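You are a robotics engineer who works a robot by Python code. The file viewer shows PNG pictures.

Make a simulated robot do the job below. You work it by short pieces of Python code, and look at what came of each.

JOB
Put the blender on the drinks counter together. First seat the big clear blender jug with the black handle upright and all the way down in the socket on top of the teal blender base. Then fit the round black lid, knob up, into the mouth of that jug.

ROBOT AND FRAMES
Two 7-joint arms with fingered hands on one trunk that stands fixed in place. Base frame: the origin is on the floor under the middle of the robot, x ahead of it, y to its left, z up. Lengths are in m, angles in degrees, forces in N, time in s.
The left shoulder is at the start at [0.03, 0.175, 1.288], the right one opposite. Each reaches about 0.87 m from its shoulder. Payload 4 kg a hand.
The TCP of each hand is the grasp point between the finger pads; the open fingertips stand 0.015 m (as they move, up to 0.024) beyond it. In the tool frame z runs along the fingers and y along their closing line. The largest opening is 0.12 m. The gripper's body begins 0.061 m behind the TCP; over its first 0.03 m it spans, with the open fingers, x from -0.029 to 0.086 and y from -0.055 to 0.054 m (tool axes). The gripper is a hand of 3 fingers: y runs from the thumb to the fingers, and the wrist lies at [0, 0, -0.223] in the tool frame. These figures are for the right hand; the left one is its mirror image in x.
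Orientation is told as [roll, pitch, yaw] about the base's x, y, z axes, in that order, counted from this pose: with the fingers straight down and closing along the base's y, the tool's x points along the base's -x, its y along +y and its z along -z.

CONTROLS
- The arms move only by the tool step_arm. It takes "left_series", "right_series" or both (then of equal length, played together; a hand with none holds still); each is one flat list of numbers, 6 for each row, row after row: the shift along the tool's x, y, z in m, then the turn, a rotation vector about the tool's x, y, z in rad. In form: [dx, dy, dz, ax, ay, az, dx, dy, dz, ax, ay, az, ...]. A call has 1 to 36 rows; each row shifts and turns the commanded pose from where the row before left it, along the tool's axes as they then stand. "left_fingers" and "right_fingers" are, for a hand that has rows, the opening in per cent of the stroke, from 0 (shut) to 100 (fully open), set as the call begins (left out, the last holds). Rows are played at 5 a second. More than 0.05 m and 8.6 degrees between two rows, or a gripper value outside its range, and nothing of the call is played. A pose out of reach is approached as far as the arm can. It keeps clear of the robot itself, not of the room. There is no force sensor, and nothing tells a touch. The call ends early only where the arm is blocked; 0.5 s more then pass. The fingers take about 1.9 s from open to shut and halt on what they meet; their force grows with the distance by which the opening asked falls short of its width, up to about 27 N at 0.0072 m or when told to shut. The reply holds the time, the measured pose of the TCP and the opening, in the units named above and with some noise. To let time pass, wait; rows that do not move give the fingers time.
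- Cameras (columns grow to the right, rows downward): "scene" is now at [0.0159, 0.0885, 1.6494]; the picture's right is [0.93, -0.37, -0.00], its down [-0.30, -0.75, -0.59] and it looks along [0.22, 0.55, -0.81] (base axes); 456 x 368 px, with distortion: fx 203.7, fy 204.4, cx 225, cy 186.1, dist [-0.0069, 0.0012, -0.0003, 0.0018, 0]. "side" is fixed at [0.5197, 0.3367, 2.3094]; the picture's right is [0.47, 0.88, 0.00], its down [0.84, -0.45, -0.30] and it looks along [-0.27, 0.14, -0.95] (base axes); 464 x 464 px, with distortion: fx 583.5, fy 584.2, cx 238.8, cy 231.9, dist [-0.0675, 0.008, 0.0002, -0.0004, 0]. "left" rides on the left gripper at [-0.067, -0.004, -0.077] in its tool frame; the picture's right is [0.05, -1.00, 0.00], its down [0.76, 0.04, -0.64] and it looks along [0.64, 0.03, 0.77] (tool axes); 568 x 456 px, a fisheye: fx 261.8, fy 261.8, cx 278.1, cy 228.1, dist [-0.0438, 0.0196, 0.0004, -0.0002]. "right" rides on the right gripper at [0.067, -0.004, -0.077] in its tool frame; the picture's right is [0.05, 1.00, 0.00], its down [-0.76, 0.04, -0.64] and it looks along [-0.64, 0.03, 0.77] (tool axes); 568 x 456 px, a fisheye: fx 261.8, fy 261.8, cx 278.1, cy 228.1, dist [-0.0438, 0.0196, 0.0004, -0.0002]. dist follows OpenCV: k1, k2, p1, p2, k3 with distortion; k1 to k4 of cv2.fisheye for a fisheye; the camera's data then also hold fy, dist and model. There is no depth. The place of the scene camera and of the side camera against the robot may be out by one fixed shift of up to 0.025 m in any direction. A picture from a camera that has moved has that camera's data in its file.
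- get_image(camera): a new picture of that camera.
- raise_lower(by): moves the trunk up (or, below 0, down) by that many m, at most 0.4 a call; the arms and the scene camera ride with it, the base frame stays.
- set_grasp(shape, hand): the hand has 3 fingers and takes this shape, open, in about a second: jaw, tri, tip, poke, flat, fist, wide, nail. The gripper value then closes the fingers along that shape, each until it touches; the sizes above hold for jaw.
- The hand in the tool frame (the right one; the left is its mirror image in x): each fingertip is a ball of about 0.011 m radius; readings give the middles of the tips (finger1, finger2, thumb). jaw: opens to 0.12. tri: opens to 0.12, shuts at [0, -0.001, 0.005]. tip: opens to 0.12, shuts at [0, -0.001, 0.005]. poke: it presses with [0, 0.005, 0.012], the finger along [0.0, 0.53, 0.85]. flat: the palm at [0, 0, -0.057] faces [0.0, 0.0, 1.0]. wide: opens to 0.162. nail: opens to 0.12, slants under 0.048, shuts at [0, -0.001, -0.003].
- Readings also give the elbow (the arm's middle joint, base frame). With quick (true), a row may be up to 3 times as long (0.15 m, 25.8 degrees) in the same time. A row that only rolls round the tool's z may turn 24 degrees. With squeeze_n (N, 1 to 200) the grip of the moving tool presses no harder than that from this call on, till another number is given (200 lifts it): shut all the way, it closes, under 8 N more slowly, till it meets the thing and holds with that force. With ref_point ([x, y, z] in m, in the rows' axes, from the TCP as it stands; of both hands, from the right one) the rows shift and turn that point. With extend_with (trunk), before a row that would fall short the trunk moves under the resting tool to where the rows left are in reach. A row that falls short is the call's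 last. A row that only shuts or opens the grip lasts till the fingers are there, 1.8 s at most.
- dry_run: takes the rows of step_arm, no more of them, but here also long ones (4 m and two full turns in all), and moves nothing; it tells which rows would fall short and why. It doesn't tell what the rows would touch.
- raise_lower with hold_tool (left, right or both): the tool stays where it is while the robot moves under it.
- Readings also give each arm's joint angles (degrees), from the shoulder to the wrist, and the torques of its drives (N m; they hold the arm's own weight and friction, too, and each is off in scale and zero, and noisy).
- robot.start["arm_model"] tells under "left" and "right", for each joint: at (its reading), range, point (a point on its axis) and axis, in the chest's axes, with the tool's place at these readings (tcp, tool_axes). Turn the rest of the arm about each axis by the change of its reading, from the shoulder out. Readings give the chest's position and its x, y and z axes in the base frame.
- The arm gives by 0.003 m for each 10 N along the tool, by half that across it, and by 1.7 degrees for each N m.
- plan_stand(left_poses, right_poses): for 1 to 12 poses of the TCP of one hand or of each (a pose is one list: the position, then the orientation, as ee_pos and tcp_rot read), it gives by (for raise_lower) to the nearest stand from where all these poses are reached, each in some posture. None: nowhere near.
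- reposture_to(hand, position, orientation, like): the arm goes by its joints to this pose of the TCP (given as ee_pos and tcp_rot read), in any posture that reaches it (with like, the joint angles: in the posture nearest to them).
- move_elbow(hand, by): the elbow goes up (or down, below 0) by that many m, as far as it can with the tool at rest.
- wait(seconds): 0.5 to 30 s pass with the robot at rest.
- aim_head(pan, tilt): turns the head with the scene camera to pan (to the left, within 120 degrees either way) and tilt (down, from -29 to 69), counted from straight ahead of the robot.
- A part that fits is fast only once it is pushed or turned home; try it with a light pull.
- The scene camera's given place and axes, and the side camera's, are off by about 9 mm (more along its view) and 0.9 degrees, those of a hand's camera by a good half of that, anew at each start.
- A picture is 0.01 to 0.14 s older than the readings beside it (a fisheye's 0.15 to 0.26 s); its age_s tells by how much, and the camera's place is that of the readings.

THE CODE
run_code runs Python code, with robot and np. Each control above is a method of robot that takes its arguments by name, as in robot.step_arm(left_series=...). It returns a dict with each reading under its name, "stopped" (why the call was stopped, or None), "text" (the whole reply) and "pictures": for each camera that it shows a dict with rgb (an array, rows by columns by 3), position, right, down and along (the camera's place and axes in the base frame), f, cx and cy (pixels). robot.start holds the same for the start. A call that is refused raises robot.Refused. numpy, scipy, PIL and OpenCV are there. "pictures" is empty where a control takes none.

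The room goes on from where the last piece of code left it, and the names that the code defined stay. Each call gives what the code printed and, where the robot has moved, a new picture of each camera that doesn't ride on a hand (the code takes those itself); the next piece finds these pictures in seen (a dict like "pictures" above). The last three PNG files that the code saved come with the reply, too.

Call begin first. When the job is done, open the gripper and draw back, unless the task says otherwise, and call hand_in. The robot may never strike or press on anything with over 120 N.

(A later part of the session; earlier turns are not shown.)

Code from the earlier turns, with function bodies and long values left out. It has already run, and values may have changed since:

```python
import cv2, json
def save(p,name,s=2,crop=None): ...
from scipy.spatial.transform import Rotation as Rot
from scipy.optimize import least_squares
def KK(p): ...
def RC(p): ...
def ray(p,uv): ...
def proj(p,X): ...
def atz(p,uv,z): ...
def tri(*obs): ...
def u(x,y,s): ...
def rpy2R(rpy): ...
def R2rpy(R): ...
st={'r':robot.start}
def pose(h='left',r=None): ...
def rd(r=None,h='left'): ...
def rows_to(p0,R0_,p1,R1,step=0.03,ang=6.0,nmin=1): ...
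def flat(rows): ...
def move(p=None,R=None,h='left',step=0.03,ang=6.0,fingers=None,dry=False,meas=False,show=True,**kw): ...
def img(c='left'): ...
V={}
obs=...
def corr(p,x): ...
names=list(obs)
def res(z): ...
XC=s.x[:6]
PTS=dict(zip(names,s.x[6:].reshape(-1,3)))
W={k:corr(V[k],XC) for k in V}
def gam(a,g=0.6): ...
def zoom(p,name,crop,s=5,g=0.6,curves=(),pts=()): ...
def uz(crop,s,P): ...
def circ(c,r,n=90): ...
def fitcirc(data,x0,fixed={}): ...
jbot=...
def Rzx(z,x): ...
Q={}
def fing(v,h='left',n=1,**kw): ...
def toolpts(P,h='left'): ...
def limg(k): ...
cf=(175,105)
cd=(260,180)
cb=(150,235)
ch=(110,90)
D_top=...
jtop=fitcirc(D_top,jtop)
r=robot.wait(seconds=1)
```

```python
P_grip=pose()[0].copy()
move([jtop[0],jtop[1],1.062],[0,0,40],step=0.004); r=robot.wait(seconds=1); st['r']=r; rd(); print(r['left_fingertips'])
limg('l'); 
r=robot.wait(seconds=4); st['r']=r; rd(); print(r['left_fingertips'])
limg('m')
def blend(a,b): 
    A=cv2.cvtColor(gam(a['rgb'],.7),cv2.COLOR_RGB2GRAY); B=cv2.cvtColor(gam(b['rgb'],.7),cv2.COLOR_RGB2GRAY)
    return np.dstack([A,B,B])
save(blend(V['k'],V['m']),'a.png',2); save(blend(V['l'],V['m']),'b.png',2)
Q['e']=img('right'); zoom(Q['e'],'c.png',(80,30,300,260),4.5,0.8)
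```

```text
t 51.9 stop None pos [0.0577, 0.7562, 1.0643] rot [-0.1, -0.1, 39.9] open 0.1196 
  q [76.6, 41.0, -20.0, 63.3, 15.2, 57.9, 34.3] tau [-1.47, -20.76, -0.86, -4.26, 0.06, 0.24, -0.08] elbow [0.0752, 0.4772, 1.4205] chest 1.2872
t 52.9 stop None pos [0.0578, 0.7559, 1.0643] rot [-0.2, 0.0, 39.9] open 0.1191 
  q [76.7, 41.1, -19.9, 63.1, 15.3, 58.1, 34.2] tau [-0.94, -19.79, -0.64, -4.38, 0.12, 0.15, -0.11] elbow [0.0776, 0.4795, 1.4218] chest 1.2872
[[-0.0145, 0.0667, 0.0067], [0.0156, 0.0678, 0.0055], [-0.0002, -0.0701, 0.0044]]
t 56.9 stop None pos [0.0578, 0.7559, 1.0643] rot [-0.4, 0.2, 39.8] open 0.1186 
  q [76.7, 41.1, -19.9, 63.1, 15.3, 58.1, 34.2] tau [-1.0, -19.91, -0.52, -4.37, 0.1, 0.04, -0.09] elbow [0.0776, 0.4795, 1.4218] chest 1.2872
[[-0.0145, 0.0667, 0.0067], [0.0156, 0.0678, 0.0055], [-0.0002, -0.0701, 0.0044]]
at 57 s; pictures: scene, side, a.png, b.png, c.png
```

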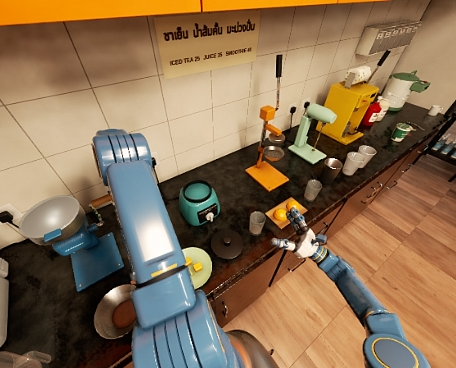

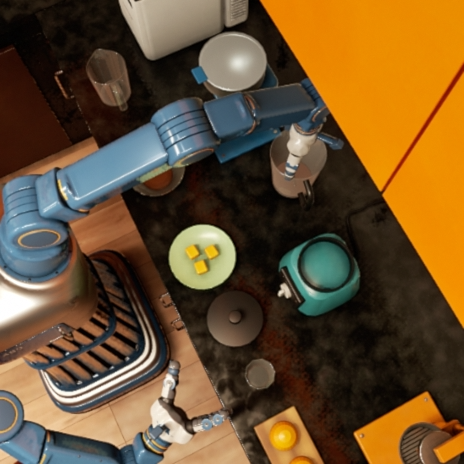

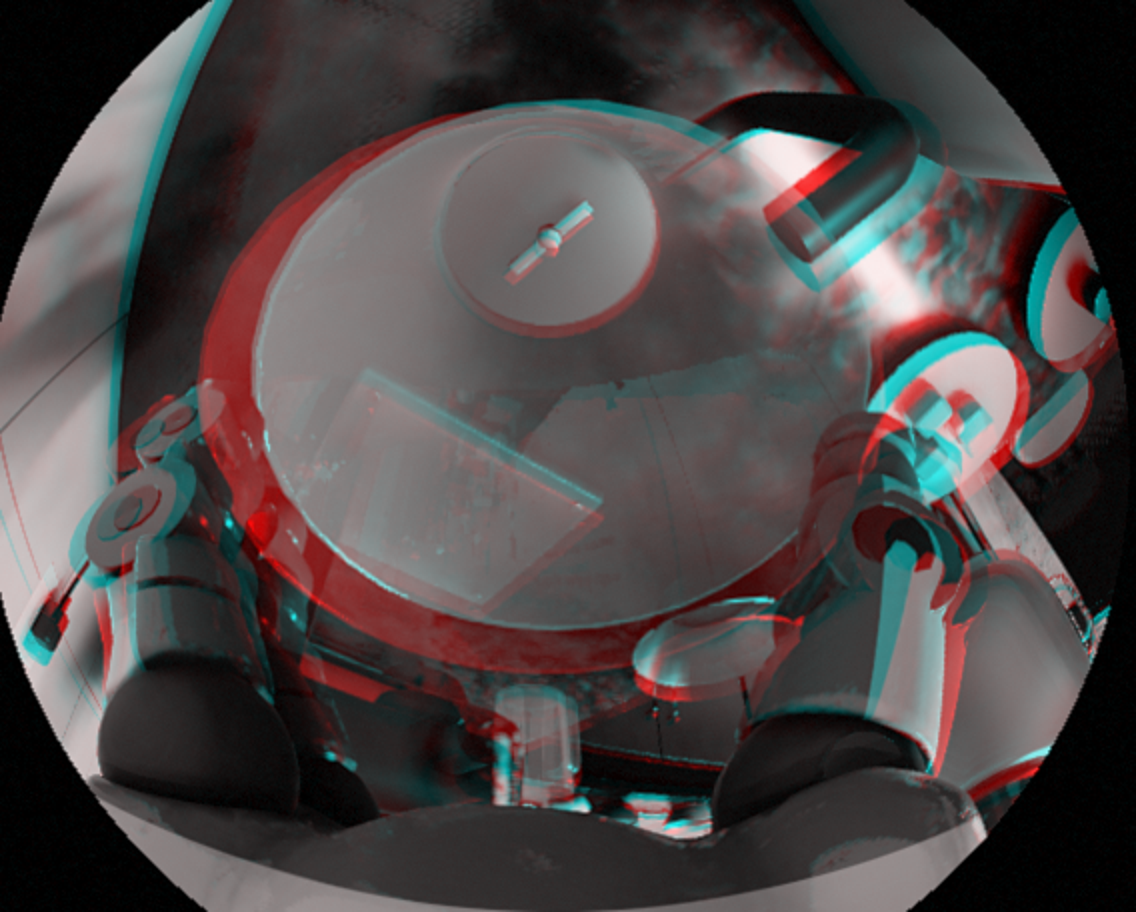

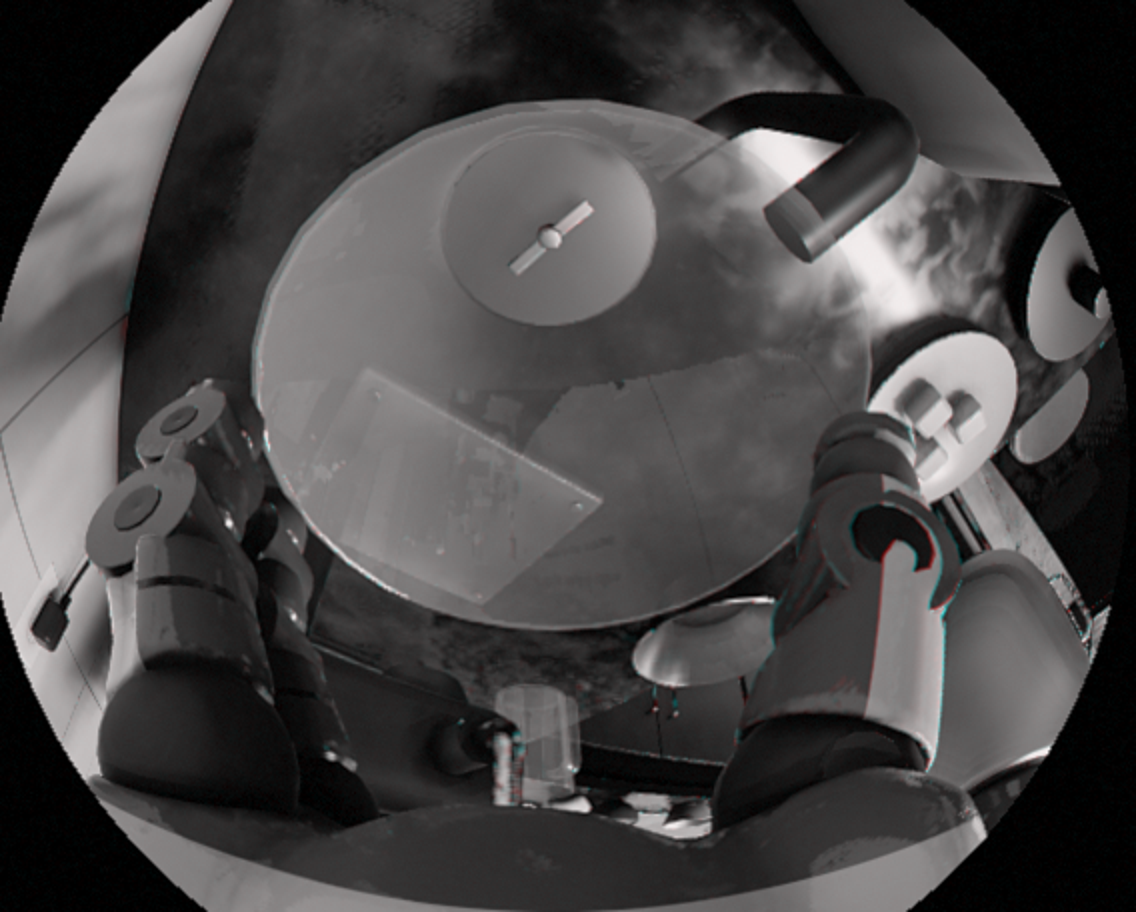

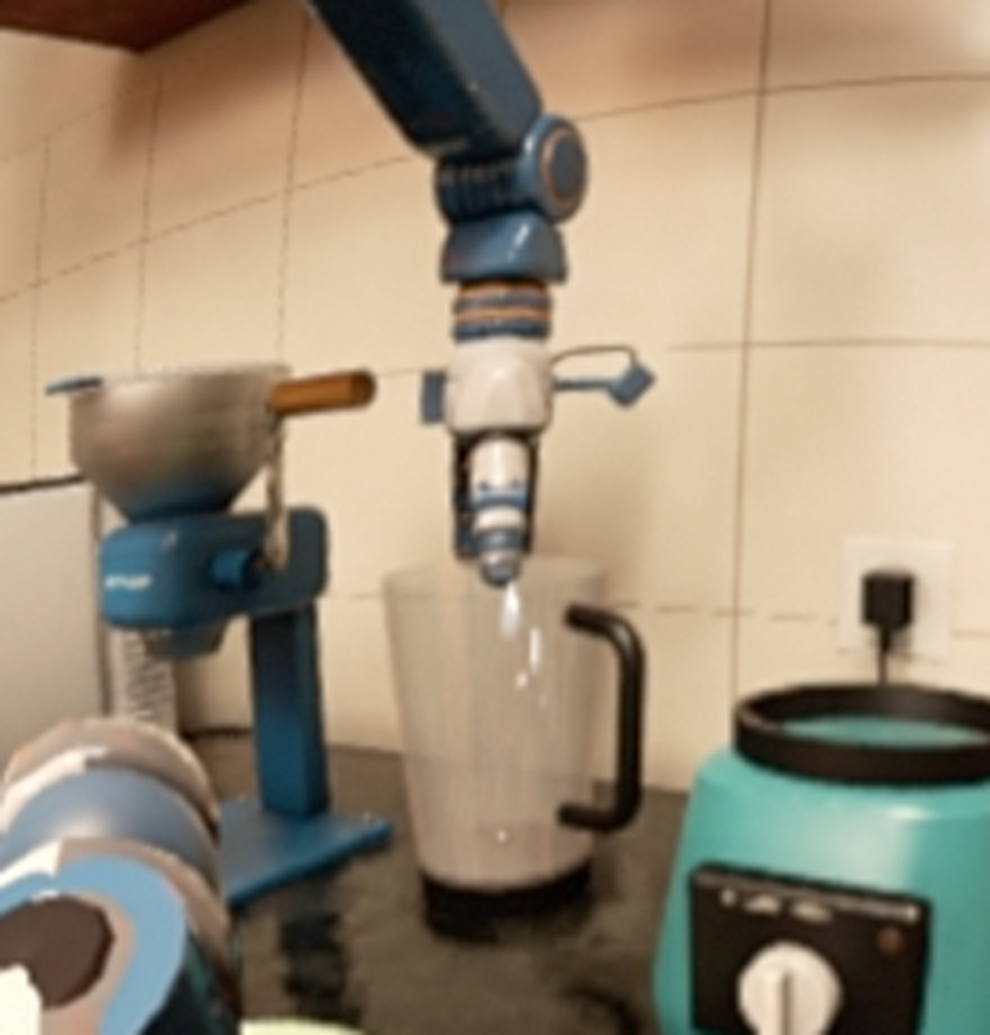

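```python
fing(100); robot.wait(seconds=0.7)
move([jtop[0],jtop[1],1.076],[0,0,40],step=0.006); robot.wait(seconds=0.5)
limg('n'); save(blend(V['i'],V['n']),'a.png',2)
move([0.12,0.765,1.10],[0,0,40],step=0.012); robot.wait(seconds=0.5)
limg('o'); zoom(W['o'],'b.png',(0,0,568,456),2,0.8,curves=[circ(jtop[:3],jtop[3]),circ(jbot[:3],jbot[3])])
```

```text
t 57.9 stop None pos [0.059, 0.7568, 1.0627] rot [0.0, 0.1, 39.9] open 0.1611 
  q [76.5, 41.0, -20.0, 63.4, 15.1, 57.7, 34.3] tau [-0.95, -22.2, -0.97, -5.1, 0.02, -0.03, -0.07] elbow [0.0739, 0.4812, 1.4207] chest 1.2871
  tips [[-0.0147, 0.0897, -0.0094], [0.0144, 0.0912, -0.0103], [-0.0002, -0.0913, -0.0114]]
t 59.7 stop None pos [0.0579, 0.7563, 1.0771] rot [0.0, 0.1, 39.9] open 0.1617 
  q [76.2, 39.7, -20.3, 63.4, 14.8, 59.0, 34.5] tau [-1.15, -21.07, -1.04, -5.48, 0.05, 0.11, 0.02] elbow [0.0762, 0.4768, 1.4289] chest 1.2871
t 61.8 stop None pos [0.1206, 0.7654, 1.1003] rot [0.0, 0.1, 39.9] open 0.1617 
  q [70.1, 40.9, -21.4, 56.6, 13.0, 64.6, 42.1] tau [-1.16, -22.02, -0.67, -5.22, 0.11, -0.04, -0.06] elbow [0.1028, 0.4743, 1.4221] chest 1.2871
at 62 s; pictures: scene, side, a.png, b.png
```

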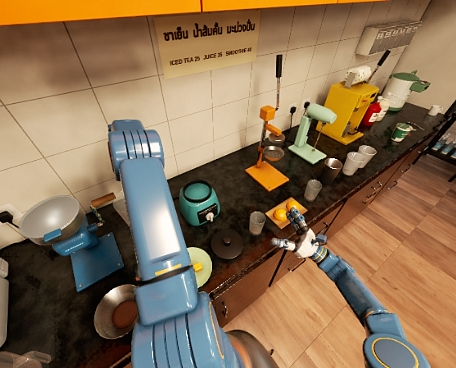

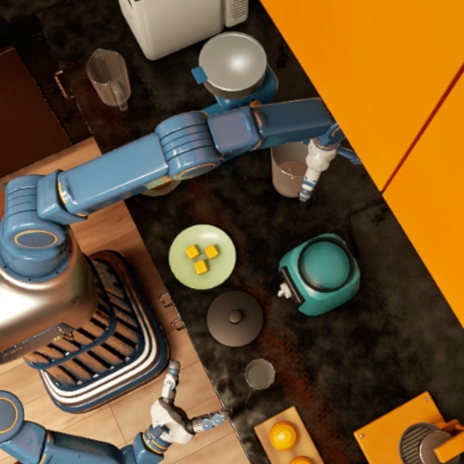

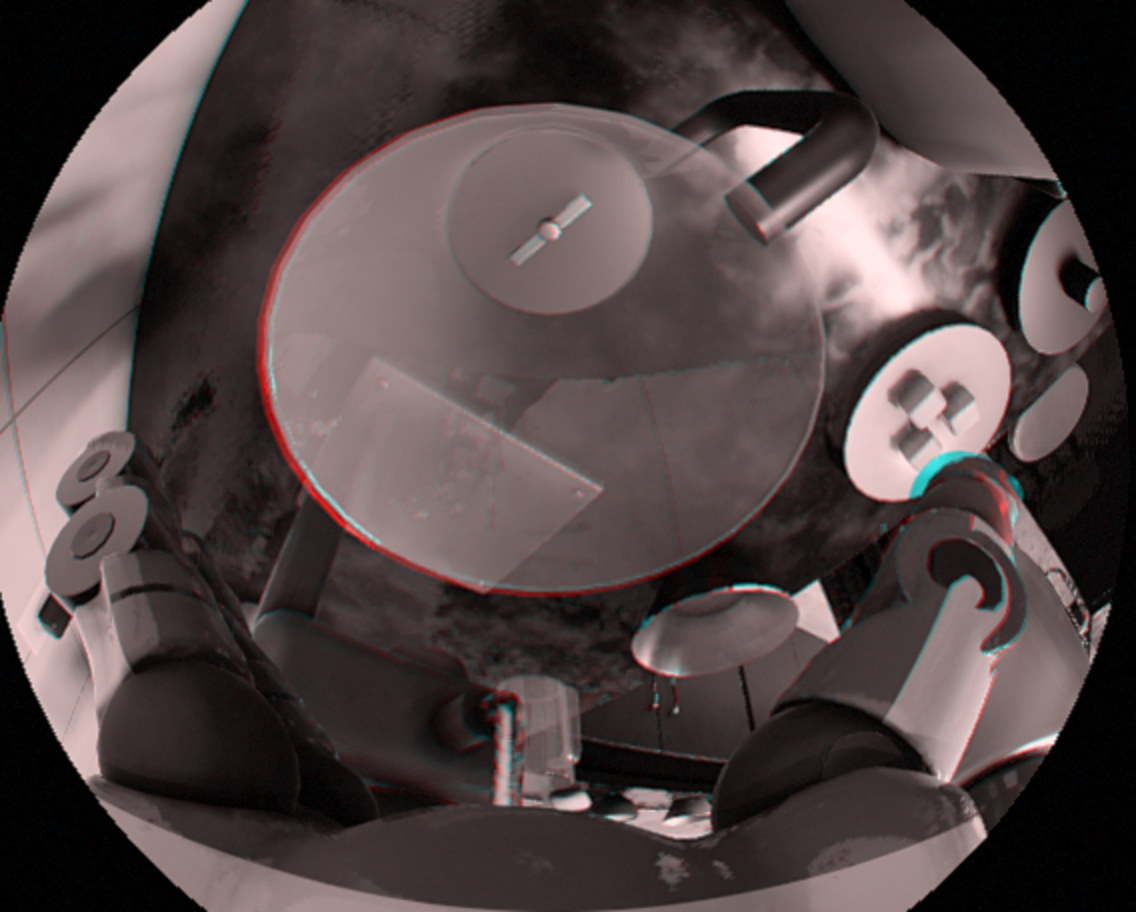

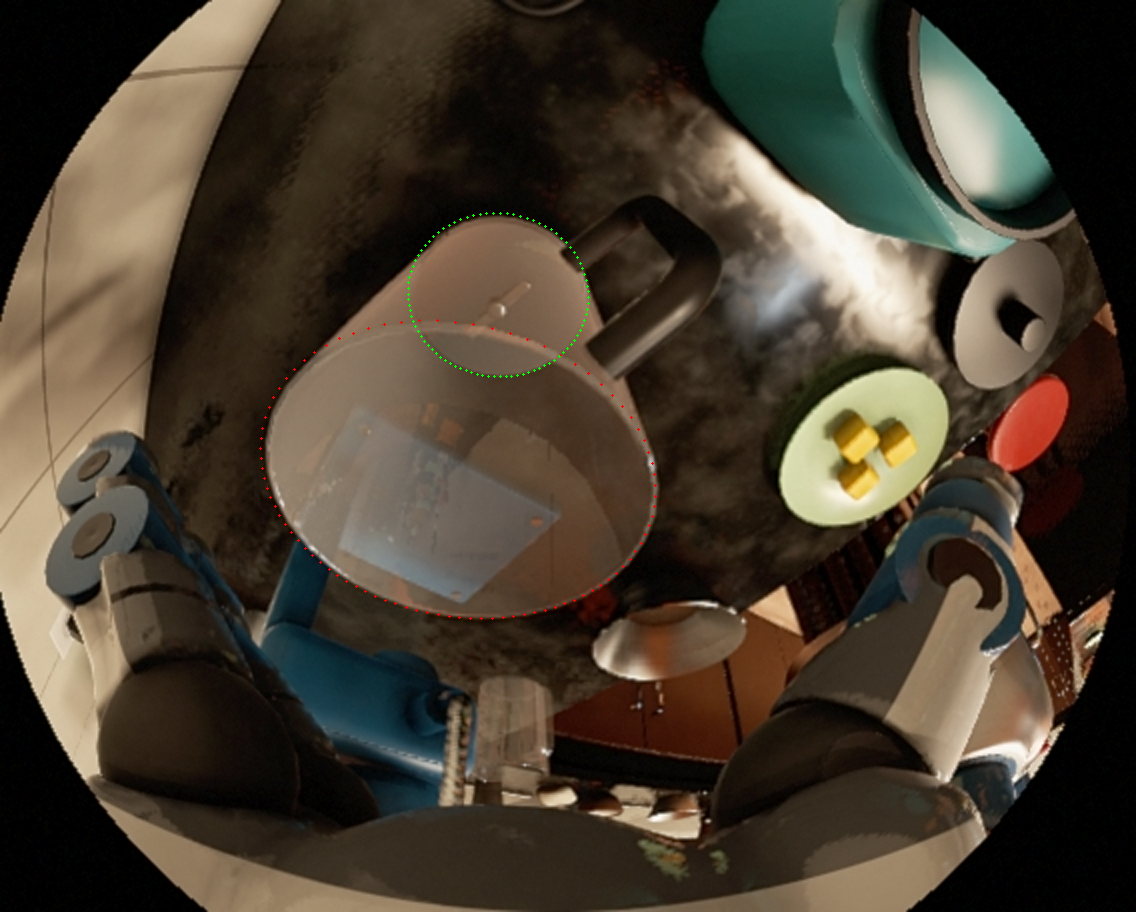

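```python
move([0.20,0.70,1.16],[0,0,0],show=False)
P3=np.array([PTS[n] for n in names])
def shot(k,f):
    robot.wait(seconds=0.7); limg(k); zoom(W[k],f,(0,0,568,456),2,0.85)
    print(k,{n:tuple(np.round((proj(W[k],PTS[n])+.5)*2-.5).astype(int).tolist()) for n in names})
move([0.20,0.55,1.13],[0,-38,0]); shot('p','a.png')
move([0.24,0.53,1.13],[0,0,0],show=False)
move([0.26,0.54,1.12],Rot.from_euler('x',40,degrees=True).as_matrix()@rpy2R([0,0,-20])); shot('q','b.png')
move([0.28,0.53,1.13],[0,0,0],show=False)
move([0.30,0.52,1.10],[0,28,0]); shot('r','c.png')
```

```text
t 66.4 stop None pos [0.1994, 0.5499, 1.1315] rot [0.0, -37.9, 0.0] open 0.1622 
  q [83.0, 9.8, -1.7, 121.3, 60.0, 43.1, -45.5] tau [-1.28, -14.71, 1.04, -3.49, 0.48, 0.49, -0.1] elbow [0.0397, 0.3724, 1.5592] chest 1.2871
p {'knob': (704, 257), 'c1': (675, 527), 'c2': (736, 555), 'c3': (734, 488), 's1': (486, 793), 's2': (501, 891), 's3': (317, 774), 'o1': (497, -49), 'o2': (332, -16), 'p1': (25, 395), 'p2': (29, 493), 'p3': (-48, 501), 'p4': (-52, 393)}
t 71.0 stop None pos [0.2597, 0.5391, 1.1213] rot [38.2, 12.7, -15.6] open 0.1622 
  q [30.2, 13.3, -12.8, 133.6, -107.9, 39.9, 124.1] tau [-2.42, -12.1, 1.63, -3.17, -0.1, 0.55, -0.04] elbow [0.1211, 0.3406, 1.5634] chest 1.2872
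q {'knob': (974, 23), 'c1': (951, 349), 'c2': (1014, 393), 'c3': (1022, 324), 's1': (776, 526), 's2': (783, 598), 's3': (645, 492), 'o1': (429, -399), 'o2': (297, -220), 'p1': (313, 287), 'p2': (354, 346), 'p3': (298, 396), 'p4': (253, 335)}
t 75.3 stop None pos [0.3, 0.5195, 1.101] rot [0.4, 28.2, 0.2] open 0.1622 
  q [35.0, 33.4, -7.9, 88.8, -30.5, 70.6, 66.8] tau [-3.46, -17.64, 1.38, -3.73, -0.08, 0.38, -0.1] elbow [0.2023, 0.3836, 1.489] chest 1.2872
r {'knob': (704, 22), 'c1': (623, 250), 'c2': (682, 273), 'c3': (690, 227), 's1': (468, 406), 's2': (489, 455), 's3': (335, 417), 'o1': (230, -711), 'o2': (-155, -425), 'p1': (-40, 371), 'p2': (24, 411), 'p3': (-1, 498), 'p4': (-73, 463)}
at 76 s; pictures: scene, side, a.png, b.png, c.png
```

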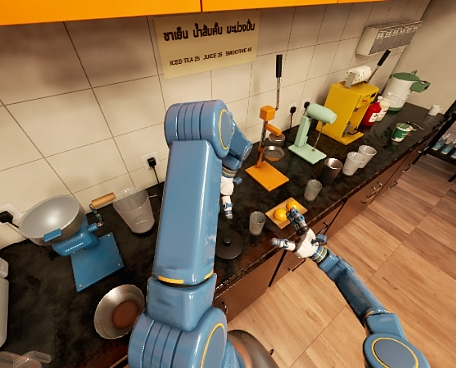

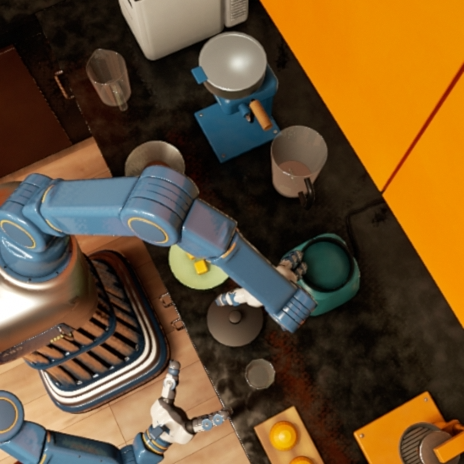

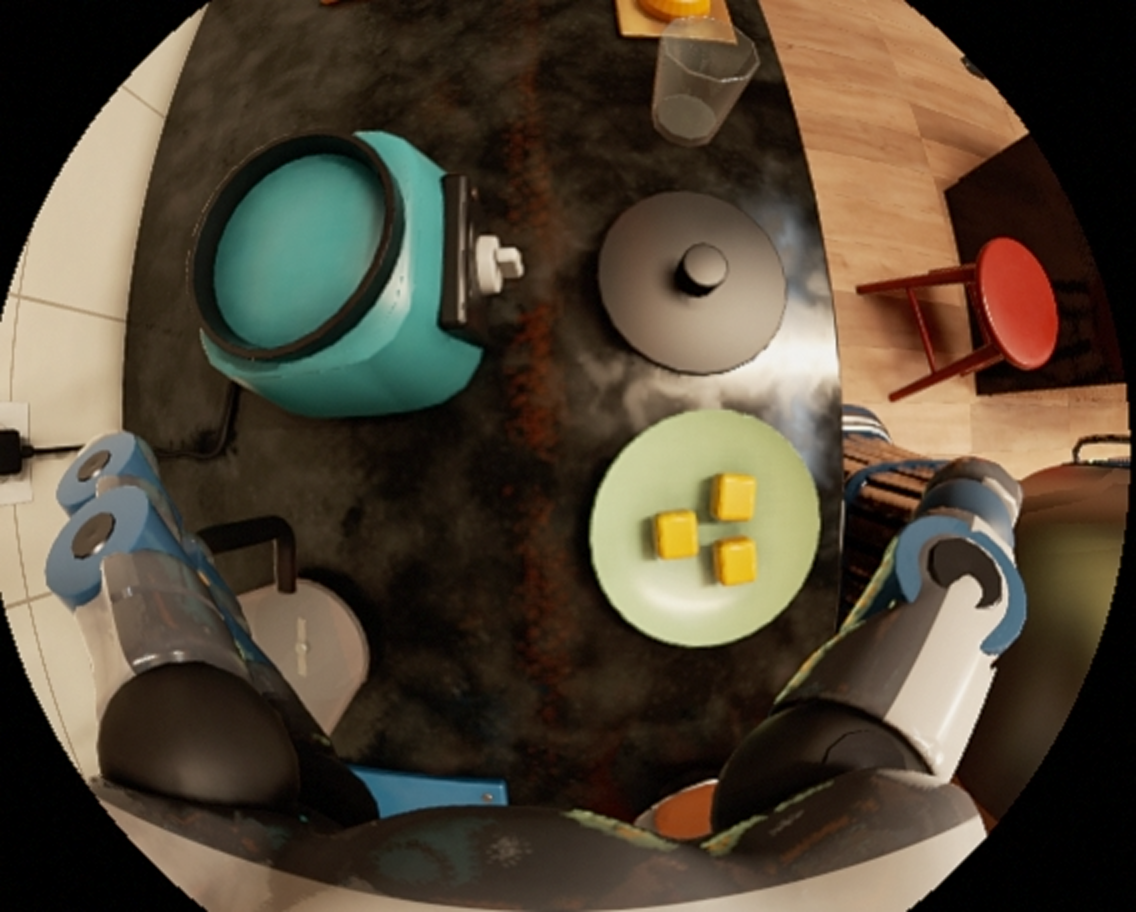

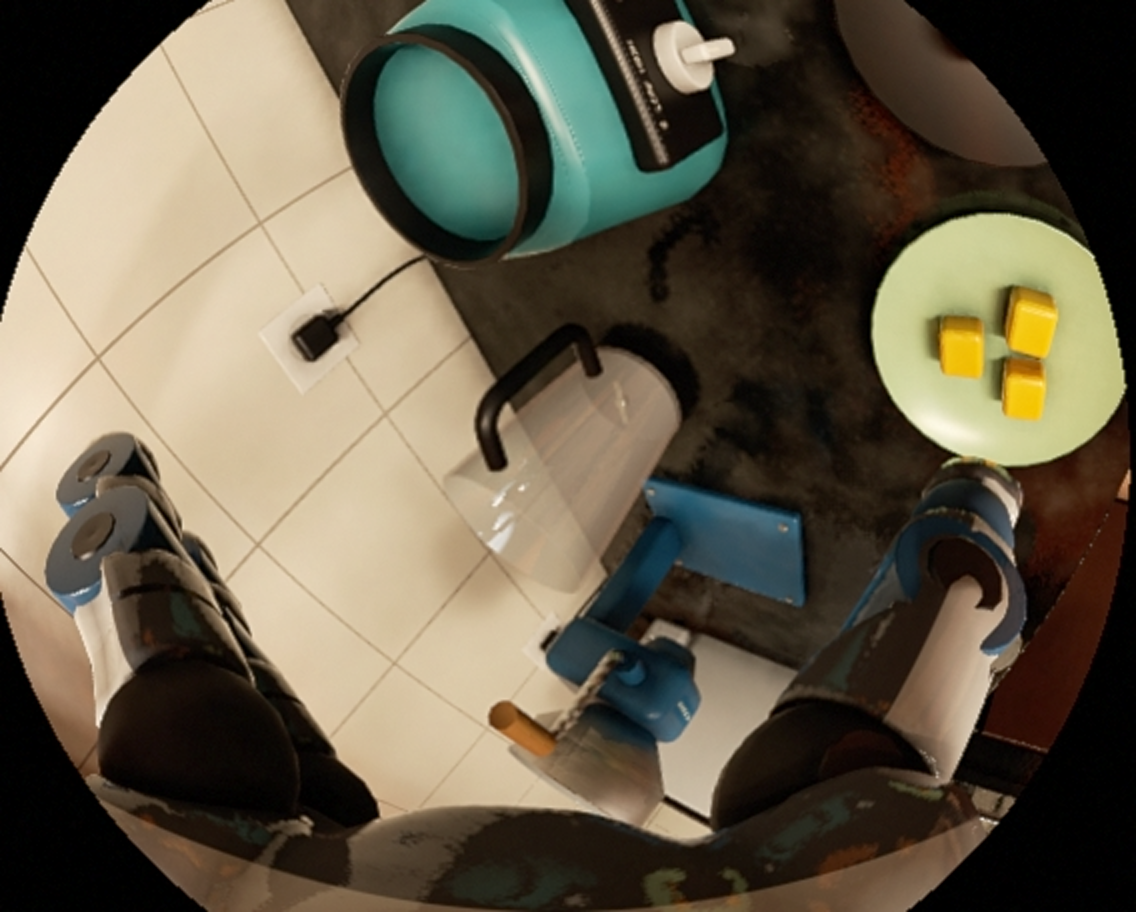

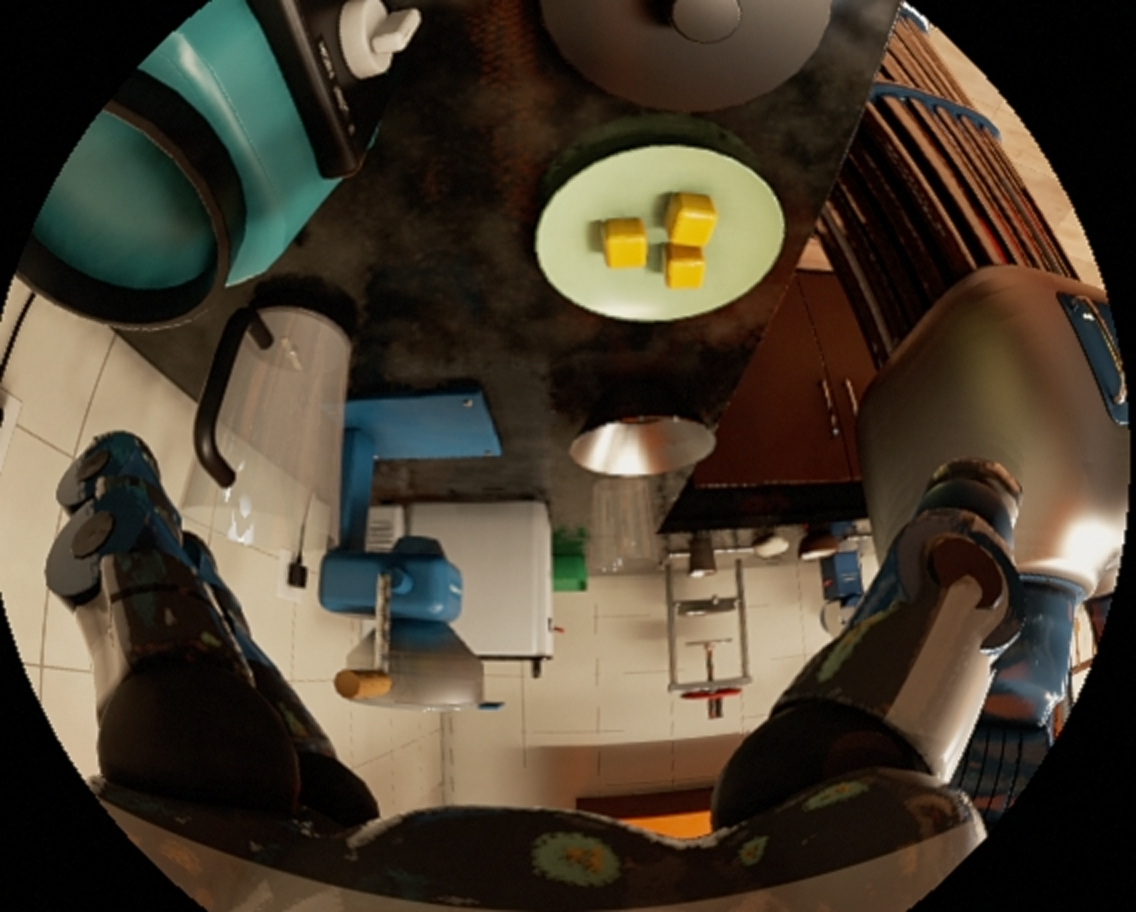

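```python
add={'p':dict(knob=(706,265),c1=(677,535),c2=(738,563),c3=(736,497),s1=(488,797),p1=(28,403),p2=(32,501)),
'q':dict(c1=(963,348),c2=(1026,391),c3=(1034,323),s1=(783,527),s2=(789,599),s3=(651,493),p1=(321,285),p2=(359,345),p3=(303,395),p4=(259,333)),
'r':dict(knob=(706,13),c1=(626,246),c2=(686,270),c3=(693,222),s1=(469,403),p2=(22,407))}
for k in add:
    for n,v in add[k].items(): obs[n][k]=v
obs['crank']=dict(f=(634,716),a=(384,693),q=(503,714),r=(349,684))
obs['s1'].update(j=(578,526),i=(576,495),g=(528,511)); obs['s3'].update(j=(368,412),i=(380,385)); obs['s2'].update(j=(475,612))
names=list(obs)
X0=np.array([tri(*[(V[k],u(*v,2)) for k,v in obs[n].items()])[0] for n in names])
def res(z):
    x=z[:6]; X=z[6:].reshape(-1,3); cs={k:corr(V[k],x) for k in V}; o=[]
    for i,n in enumerate(names):
        for k,v in obs[n].items(): o+=list((proj(cs[k],X[i])-u(*v,2))/0.6)
    return np.r_[o,x[:3]/0.008,x[3:]/0.012]
s=least_squares(res,np.r_[XC,X0.ravel()],loss='soft_l1',x_scale=0.01); XC=s.x[:6]
print('after',np.sqrt(np.mean(res(s.x)[:-6]**2))*.6, XC[:3],np.degrees(XC[3:]))
print(np.sqrt(np.diag(np.linalg.inv(s.jac.T@s.jac)))[:9])
PTS=dict(zip(names,s.x[6:].reshape(-1,3)))
rr=res(s.x)[:-6].reshape(-1,2)*.6; i=0
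for n in names:
    print(n,PTS[n],end=' ')
    for k in obs[n]:
        if np.abs(rr[i]).max()>0.9: print(k,np.round(rr[i],1),end=' ')
        i+=1
    print()
old=dict(W); W={k:corr(V[k],XC) for k in V}
def remap(D): return [(W[[k for k in old if old[k] is p][0]],uv) for p,uv in D]
D_top=remap(D_top); jtop=fitcirc(D_top,jtop+[0,0,-0.008,0])
ce=(160,60);cb=(135,110);cc=(135,160)
D_sock=[(W['e'],uz(ce,5,[(460,172),(600,200),(720,278),(790,375),(820,490),(795,620),(720,725),(600,797),(470,819),(330,797),(210,728),(125,620),(93,490),(118,370),(185,277),(300,203)])),
 (W['b'],uz(cb,6,[(370,188),(490,213),(600,275),(680,370),(712,480),(690,600),(610,690),(460,739),(330,717),(210,645),(125,540),(100,430),(125,320),(200,240)])),
 (W['c'],uz(cc,7,[(370,266),(520,295),(660,372),(745,470),(773,580),(740,700),(640,772),(520,789),(380,768),(240,695),(140,590),(105,470),(140,360),(230,290)]))]
top_in=fitcirc(D_sock,[.32,.69,1.0,.06])
floor_in=fitcirc([(W['e'],uz(ce,5,[(141,450),(160,555),(230,660),(340,730),(470,757),(600,735),(700,670),(768,570),(788,470),(160,350)])),
 (W['b'],uz(cb,6,[(145,400),(165,500),(230,590),(330,655),(450,679),(570,655),(660,590)])),
 (W['c'],uz(cc,7,[(150,430),(180,540),(260,635),(380,700),(500,720),(620,708),(720,650)]))],[.32,.69,.99,.06])
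cf=(175,105);cd=(260,180);cb=(150,235)
jbot=fitcirc([(W['f'],uz(cf,5.5,[(390,199),(340,222),(290,268),(510,203),(570,232),(615,280)])),
 (W['d'],uz(cd,6,[(440,62),(520,75),(575,115),(370,76),(300,125),(260,180)])),
 (W['b'],uz(cb,8,[(500,102),(580,122),(650,170),(692,230),(380,115),(335,140)]))],[.06,.75,.875,.05])
ca=(285,25);cb=(320,90);cf=(400,0)
lid=fitcirc([(W['a'],uz(ca,8,[(400,95),(560,135),(690,255),(740,420),(690,585),(560,695),(410,725),(250,690),(120,580),(70,420),(110,250),(240,130)])),
 (W['b'],uz(cb,8,[(430,98),(590,140),(700,250),(742,390),(690,580),(560,700),(400,745),(240,705),(120,590),(87,430),(130,275),(260,145)])),
 (W['f'],uz(cf,9,[(125,130),(145,290),(215,430),(340,555),(500,600),(660,555),(750,400)]))],[.32,.45,.88,.07])
knob=fitcirc([(W['a'],uz(ca,8,[(440,355),(520,430),(445,503),(368,425)])),
 (W['b'],uz(cb,8,[(480,417),(552,485),(475,570),(400,495)])),
 (W['f'],uz(cf,9,[(545,140),(497,210),(580,313),(637,240)]))],[.32,.45,.905,.014])
zoom(W['j'],'a.png',(0,0,568,456),2,0.8,curves=[circ(jtop[:3],jtop[3]),circ(jbot[:3],jbot[3])])
zoom(W['q'],'b.png',(150,0,400,320),3.3,0.7,curves=[circ(jtop[:3],jtop[3]),circ(jbot[:3],jbot[3]),circ(top_in[:3],top_in[3]),circ(floor_in[:3],floor_in[3])])
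```

```text
after 0.4997892960431218 [ 0.0034 -0.0074  0.0061] [-0.1039  0.1738 -0.0337]
[0.0006 0.0007 0.0005 0.0014 0.0014 0.0012 0.0006 0.0006 0.0012]
knob [0.3197 0.45   0.9048] c [-1.1  0.2] 
c1 [0.1415 0.474  0.8785] a [1.  0.3] b [1.  0.7] 
c2 [0.1181 0.4293 0.8779] d [-0.1 -0.9] r [-0.6 -1.3] 
c3 [0.1654 0.4312 0.8789] f [-0.2  1. ] 
s1 [-0.0875  0.624   0.8729] d [0.3 1. ] 
s2 [-0.2261  0.6249  0.8741] a [ 1.4 -0.1] 
s3 [-0.0851  0.7819  0.8749] q [ 0.1 -1. ] 
o1 [0.7053 0.5901 0.8707] d [1.  0.3] 
o2 [0.7096 0.7719 0.8678] 
p1 [0.264  0.9785 0.9831] c [1.4 0.5] d [ 1.  -0.5] q [-1.6 -0.4] 
p2 [0.1846 0.9816 0.9811] 
p3 [0.1858 0.9799 1.061 ] c [-0.2  1. ] 
p4 [0.2637 0.9842 1.06  ] q [-0.9 -0.1] 
crank [0.0175 0.6894 1.158 ] 
circle [0.0569 0.7571 1.0482 0.0684] rms px 0.94
circle [0.3211 0.688  1.0027 0.0615] rms px 0.77
circle [0.321  0.6874 0.9879 0.058 ] rms px 0.61
circle [0.0574 0.7573 0.8757 0.0553] rms px 0.41
circle [0.3189 0.4516 0.8782 0.0698] rms px 0.42
circle [0.3196 0.4519 0.9069 0.0151] rms px 0.32
at 76 s; pictures: a.png, b.png
```

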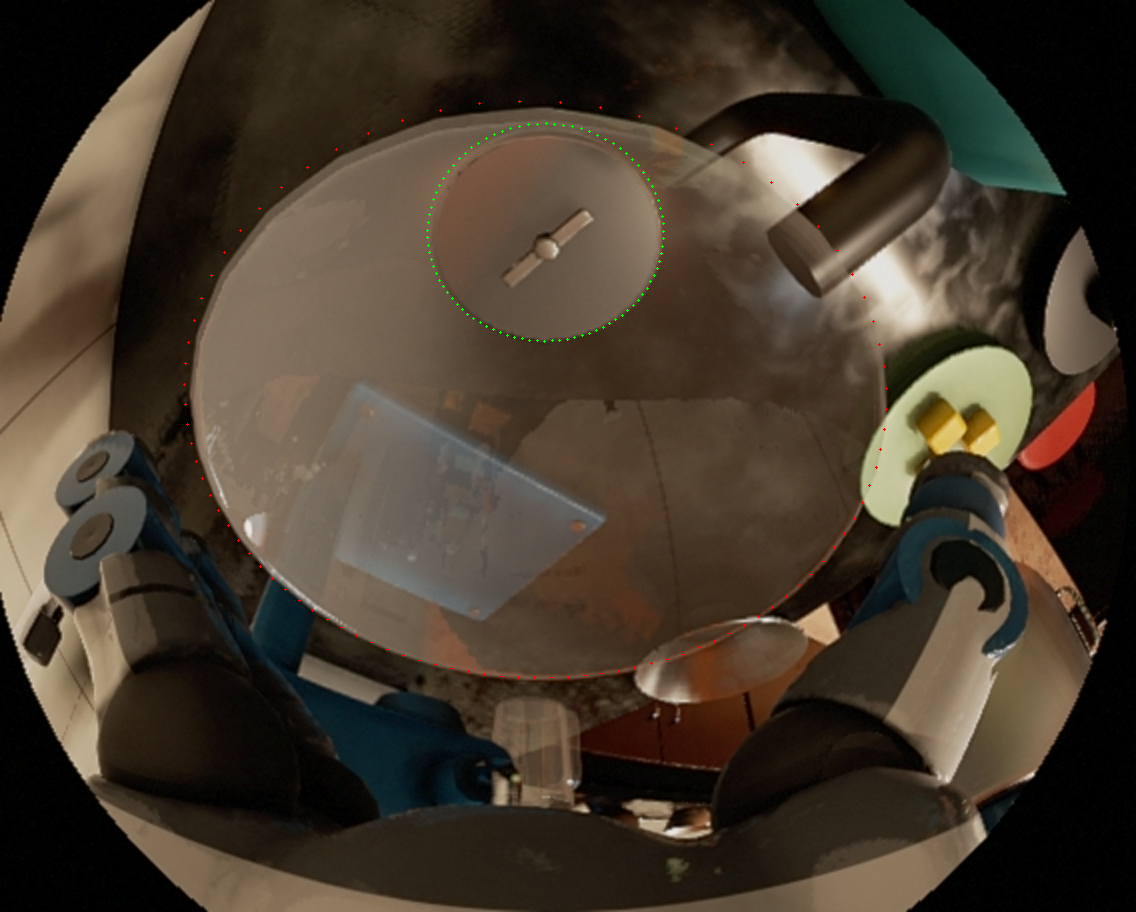

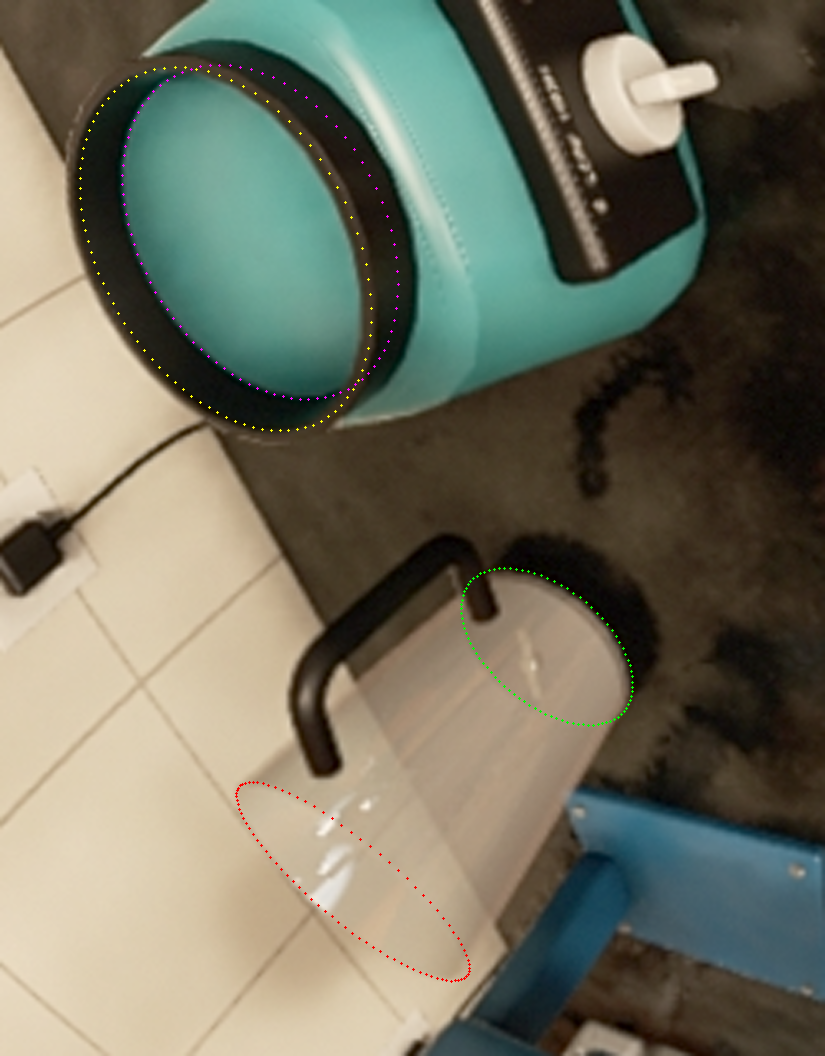

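```python
JX,JY=0.0577,0.7560
move([0.28,0.56,1.15],[0,0,0],show=False)
move([0.20,0.70,1.15],[0,0,10],show=False)
move([0.13,0.77,1.10],[0,0,40],step=0.02,show=False)
move([0.095,0.765,1.066],[0,0,40],step=0.012,show=False)
move([JX,JY,1.064],[0,0,40],step=0.008)
move([JX,JY,1.035],[0,0,40],step=0.006); robot.wait(seconds=0.5)
limg('j2')
fing(0,squeeze_n=200); r=robot.wait(seconds=1.5); st['r']=r; rd(); print(r['left_fingertips'])
limg('k2'); zoom(W['k2'],'a.png',(0,0,568,456),2,0.8,curves=[circ(jtop[:3],jtop[3]),circ(jbot[:3],jbot[3]),toolpts(st['r']['left_fingertips'])])
for z in (1.039,1.043,1.047):
    move([JX,JY,z],step=0.002); print(st['r']['left_fingertips'])
r=robot.wait(seconds=1); st['r']=r; rd(); print(r['left_fingertips'])
limg('l2'); save(blend(V['k2'],V['l2']),'b.png',2)
Q['f']=img('right'); zoom(Q['f'],'c.png',(120,80,260,250),6,0.8)
```

```text
t 83.6 stop None pos [0.0582, 0.7543, 1.0663] rot [-0.1, -0.1, 39.8] open 0.1622 
  q [82.0, 39.5, -9.4, 64.1, 6.5, 56.9, 39.0] tau [-0.47, -21.69, -0.18, -5.55, 0.08, 0.15, -0.01] elbow [0.0572, 0.4785, 1.4258] chest 1.2871
t 84.9 stop None pos [0.0581, 0.756, 1.0363] rot [-0.1, 0.0, 39.8] open 0.1622 
  q [82.3, 42.6, -9.3, 63.7, 7.0, 54.2, 38.6] tau [-0.76, -22.15, -0.16, -4.53, 0.08, -0.06, -0.09] elbow [0.058, 0.4815, 1.4101] chest 1.2871
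t 86.9 stop None pos [0.0588, 0.7549, 1.0383] rot [0.0, -0.1, 39.8] open 0.1467 
  q [82.2, 42.4, -9.4, 63.8, 6.9, 54.3, 38.7] tau [-1.02, -20.31, -0.13, -4.5, 0.05, -0.1, -0.04] elbow [0.0573, 0.4837, 1.413] chest 1.2871
  tips [[-0.0151, 0.0831, -0.0037], [0.0147, 0.0849, -0.0039], [0.0006, -0.0837, -0.0057]]
t 88.4 stop None pos [0.0589, 0.7548, 1.0382] rot [0.0, -0.1, 39.8] open 0.1462 
  q [82.2, 42.4, -9.4, 63.7, 6.9, 54.3, 38.7] tau [-0.88, -20.02, 0.04, -4.58, 0.1, 0.04, -0.05] elbow [0.0573, 0.4837, 1.413] chest 1.2871
[[-0.0151, 0.0831, -0.0037], [0.0149, 0.0832, -0.0042], [0.0006, -0.0837, -0.0057]]
t 89.3 stop None pos [0.0596, 0.7563, 1.0413] rot [-0.1, 0.0, 39.8] open 0.1425 
  q [82.1, 42.1, -9.4, 63.9, 6.9, 54.6, 38.7] tau [-1.34, -22.07, 0.06, -4.62, 0.14, 0.01, -0.05] elbow [0.0606, 0.4822, 1.4163] chest 1.2871
[[-0.015, 0.0821, -0.0019], [0.0158, 0.0834, -0.0025], [0.0, -0.0822, -0.0041]]
t 90.2 stop None pos [0.058, 0.7547, 1.0443] rot [-0.1, 0.0, 39.8] open 0.1385 
  q [82.1, 41.7, -9.5, 63.9, 6.9, 54.9, 38.8] tau [-0.92, -22.05, 0.13, -4.96, 0.18, -0.01, -0.05] elbow [0.0569, 0.487, 1.4138] chest 1.2871
[[-0.015, 0.0792, -0.0011], [0.0146, 0.08, -0.0012], [0.0002, -0.0796, -0.0034]]
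t 91.1 stop None pos [0.0583, 0.7548, 1.0488] rot [-0.1, -0.1, 39.8] open 0.134 
  q [82.0, 41.4, -9.5, 63.8, 6.9, 55.4, 38.7] tau [-0.84, -21.64, -0.19, -5.04, 0.14, 0.04, -0.06] elbow [0.0592, 0.4832, 1.4161] chest 1.2871
[[-0.0152, 0.0773, 0.0008], [0.0145, 0.0777, -0.0001], [0.0001, -0.0798, -0.0015]]
t 92.1 stop None pos [0.0595, 0.7542, 1.0481] rot [-0.2, 0.0, 39.8] open 0.1325 
  q [82.1, 41.4, -9.5, 63.6, 6.9, 55.6, 38.8] tau [-1.46, -19.71, 0.38, -4.36, 0.26, 0.28, -0.07] elbow [0.0592, 0.4832, 1.4161] chest 1.2871
[[-0.0151, 0.0759, 0.0027], [0.0147, 0.0767, 0.0007], [0.0004, -0.0785, -0.0008]]
at 92 s; pictures: scene, side, a.png, b.png, c.png
```

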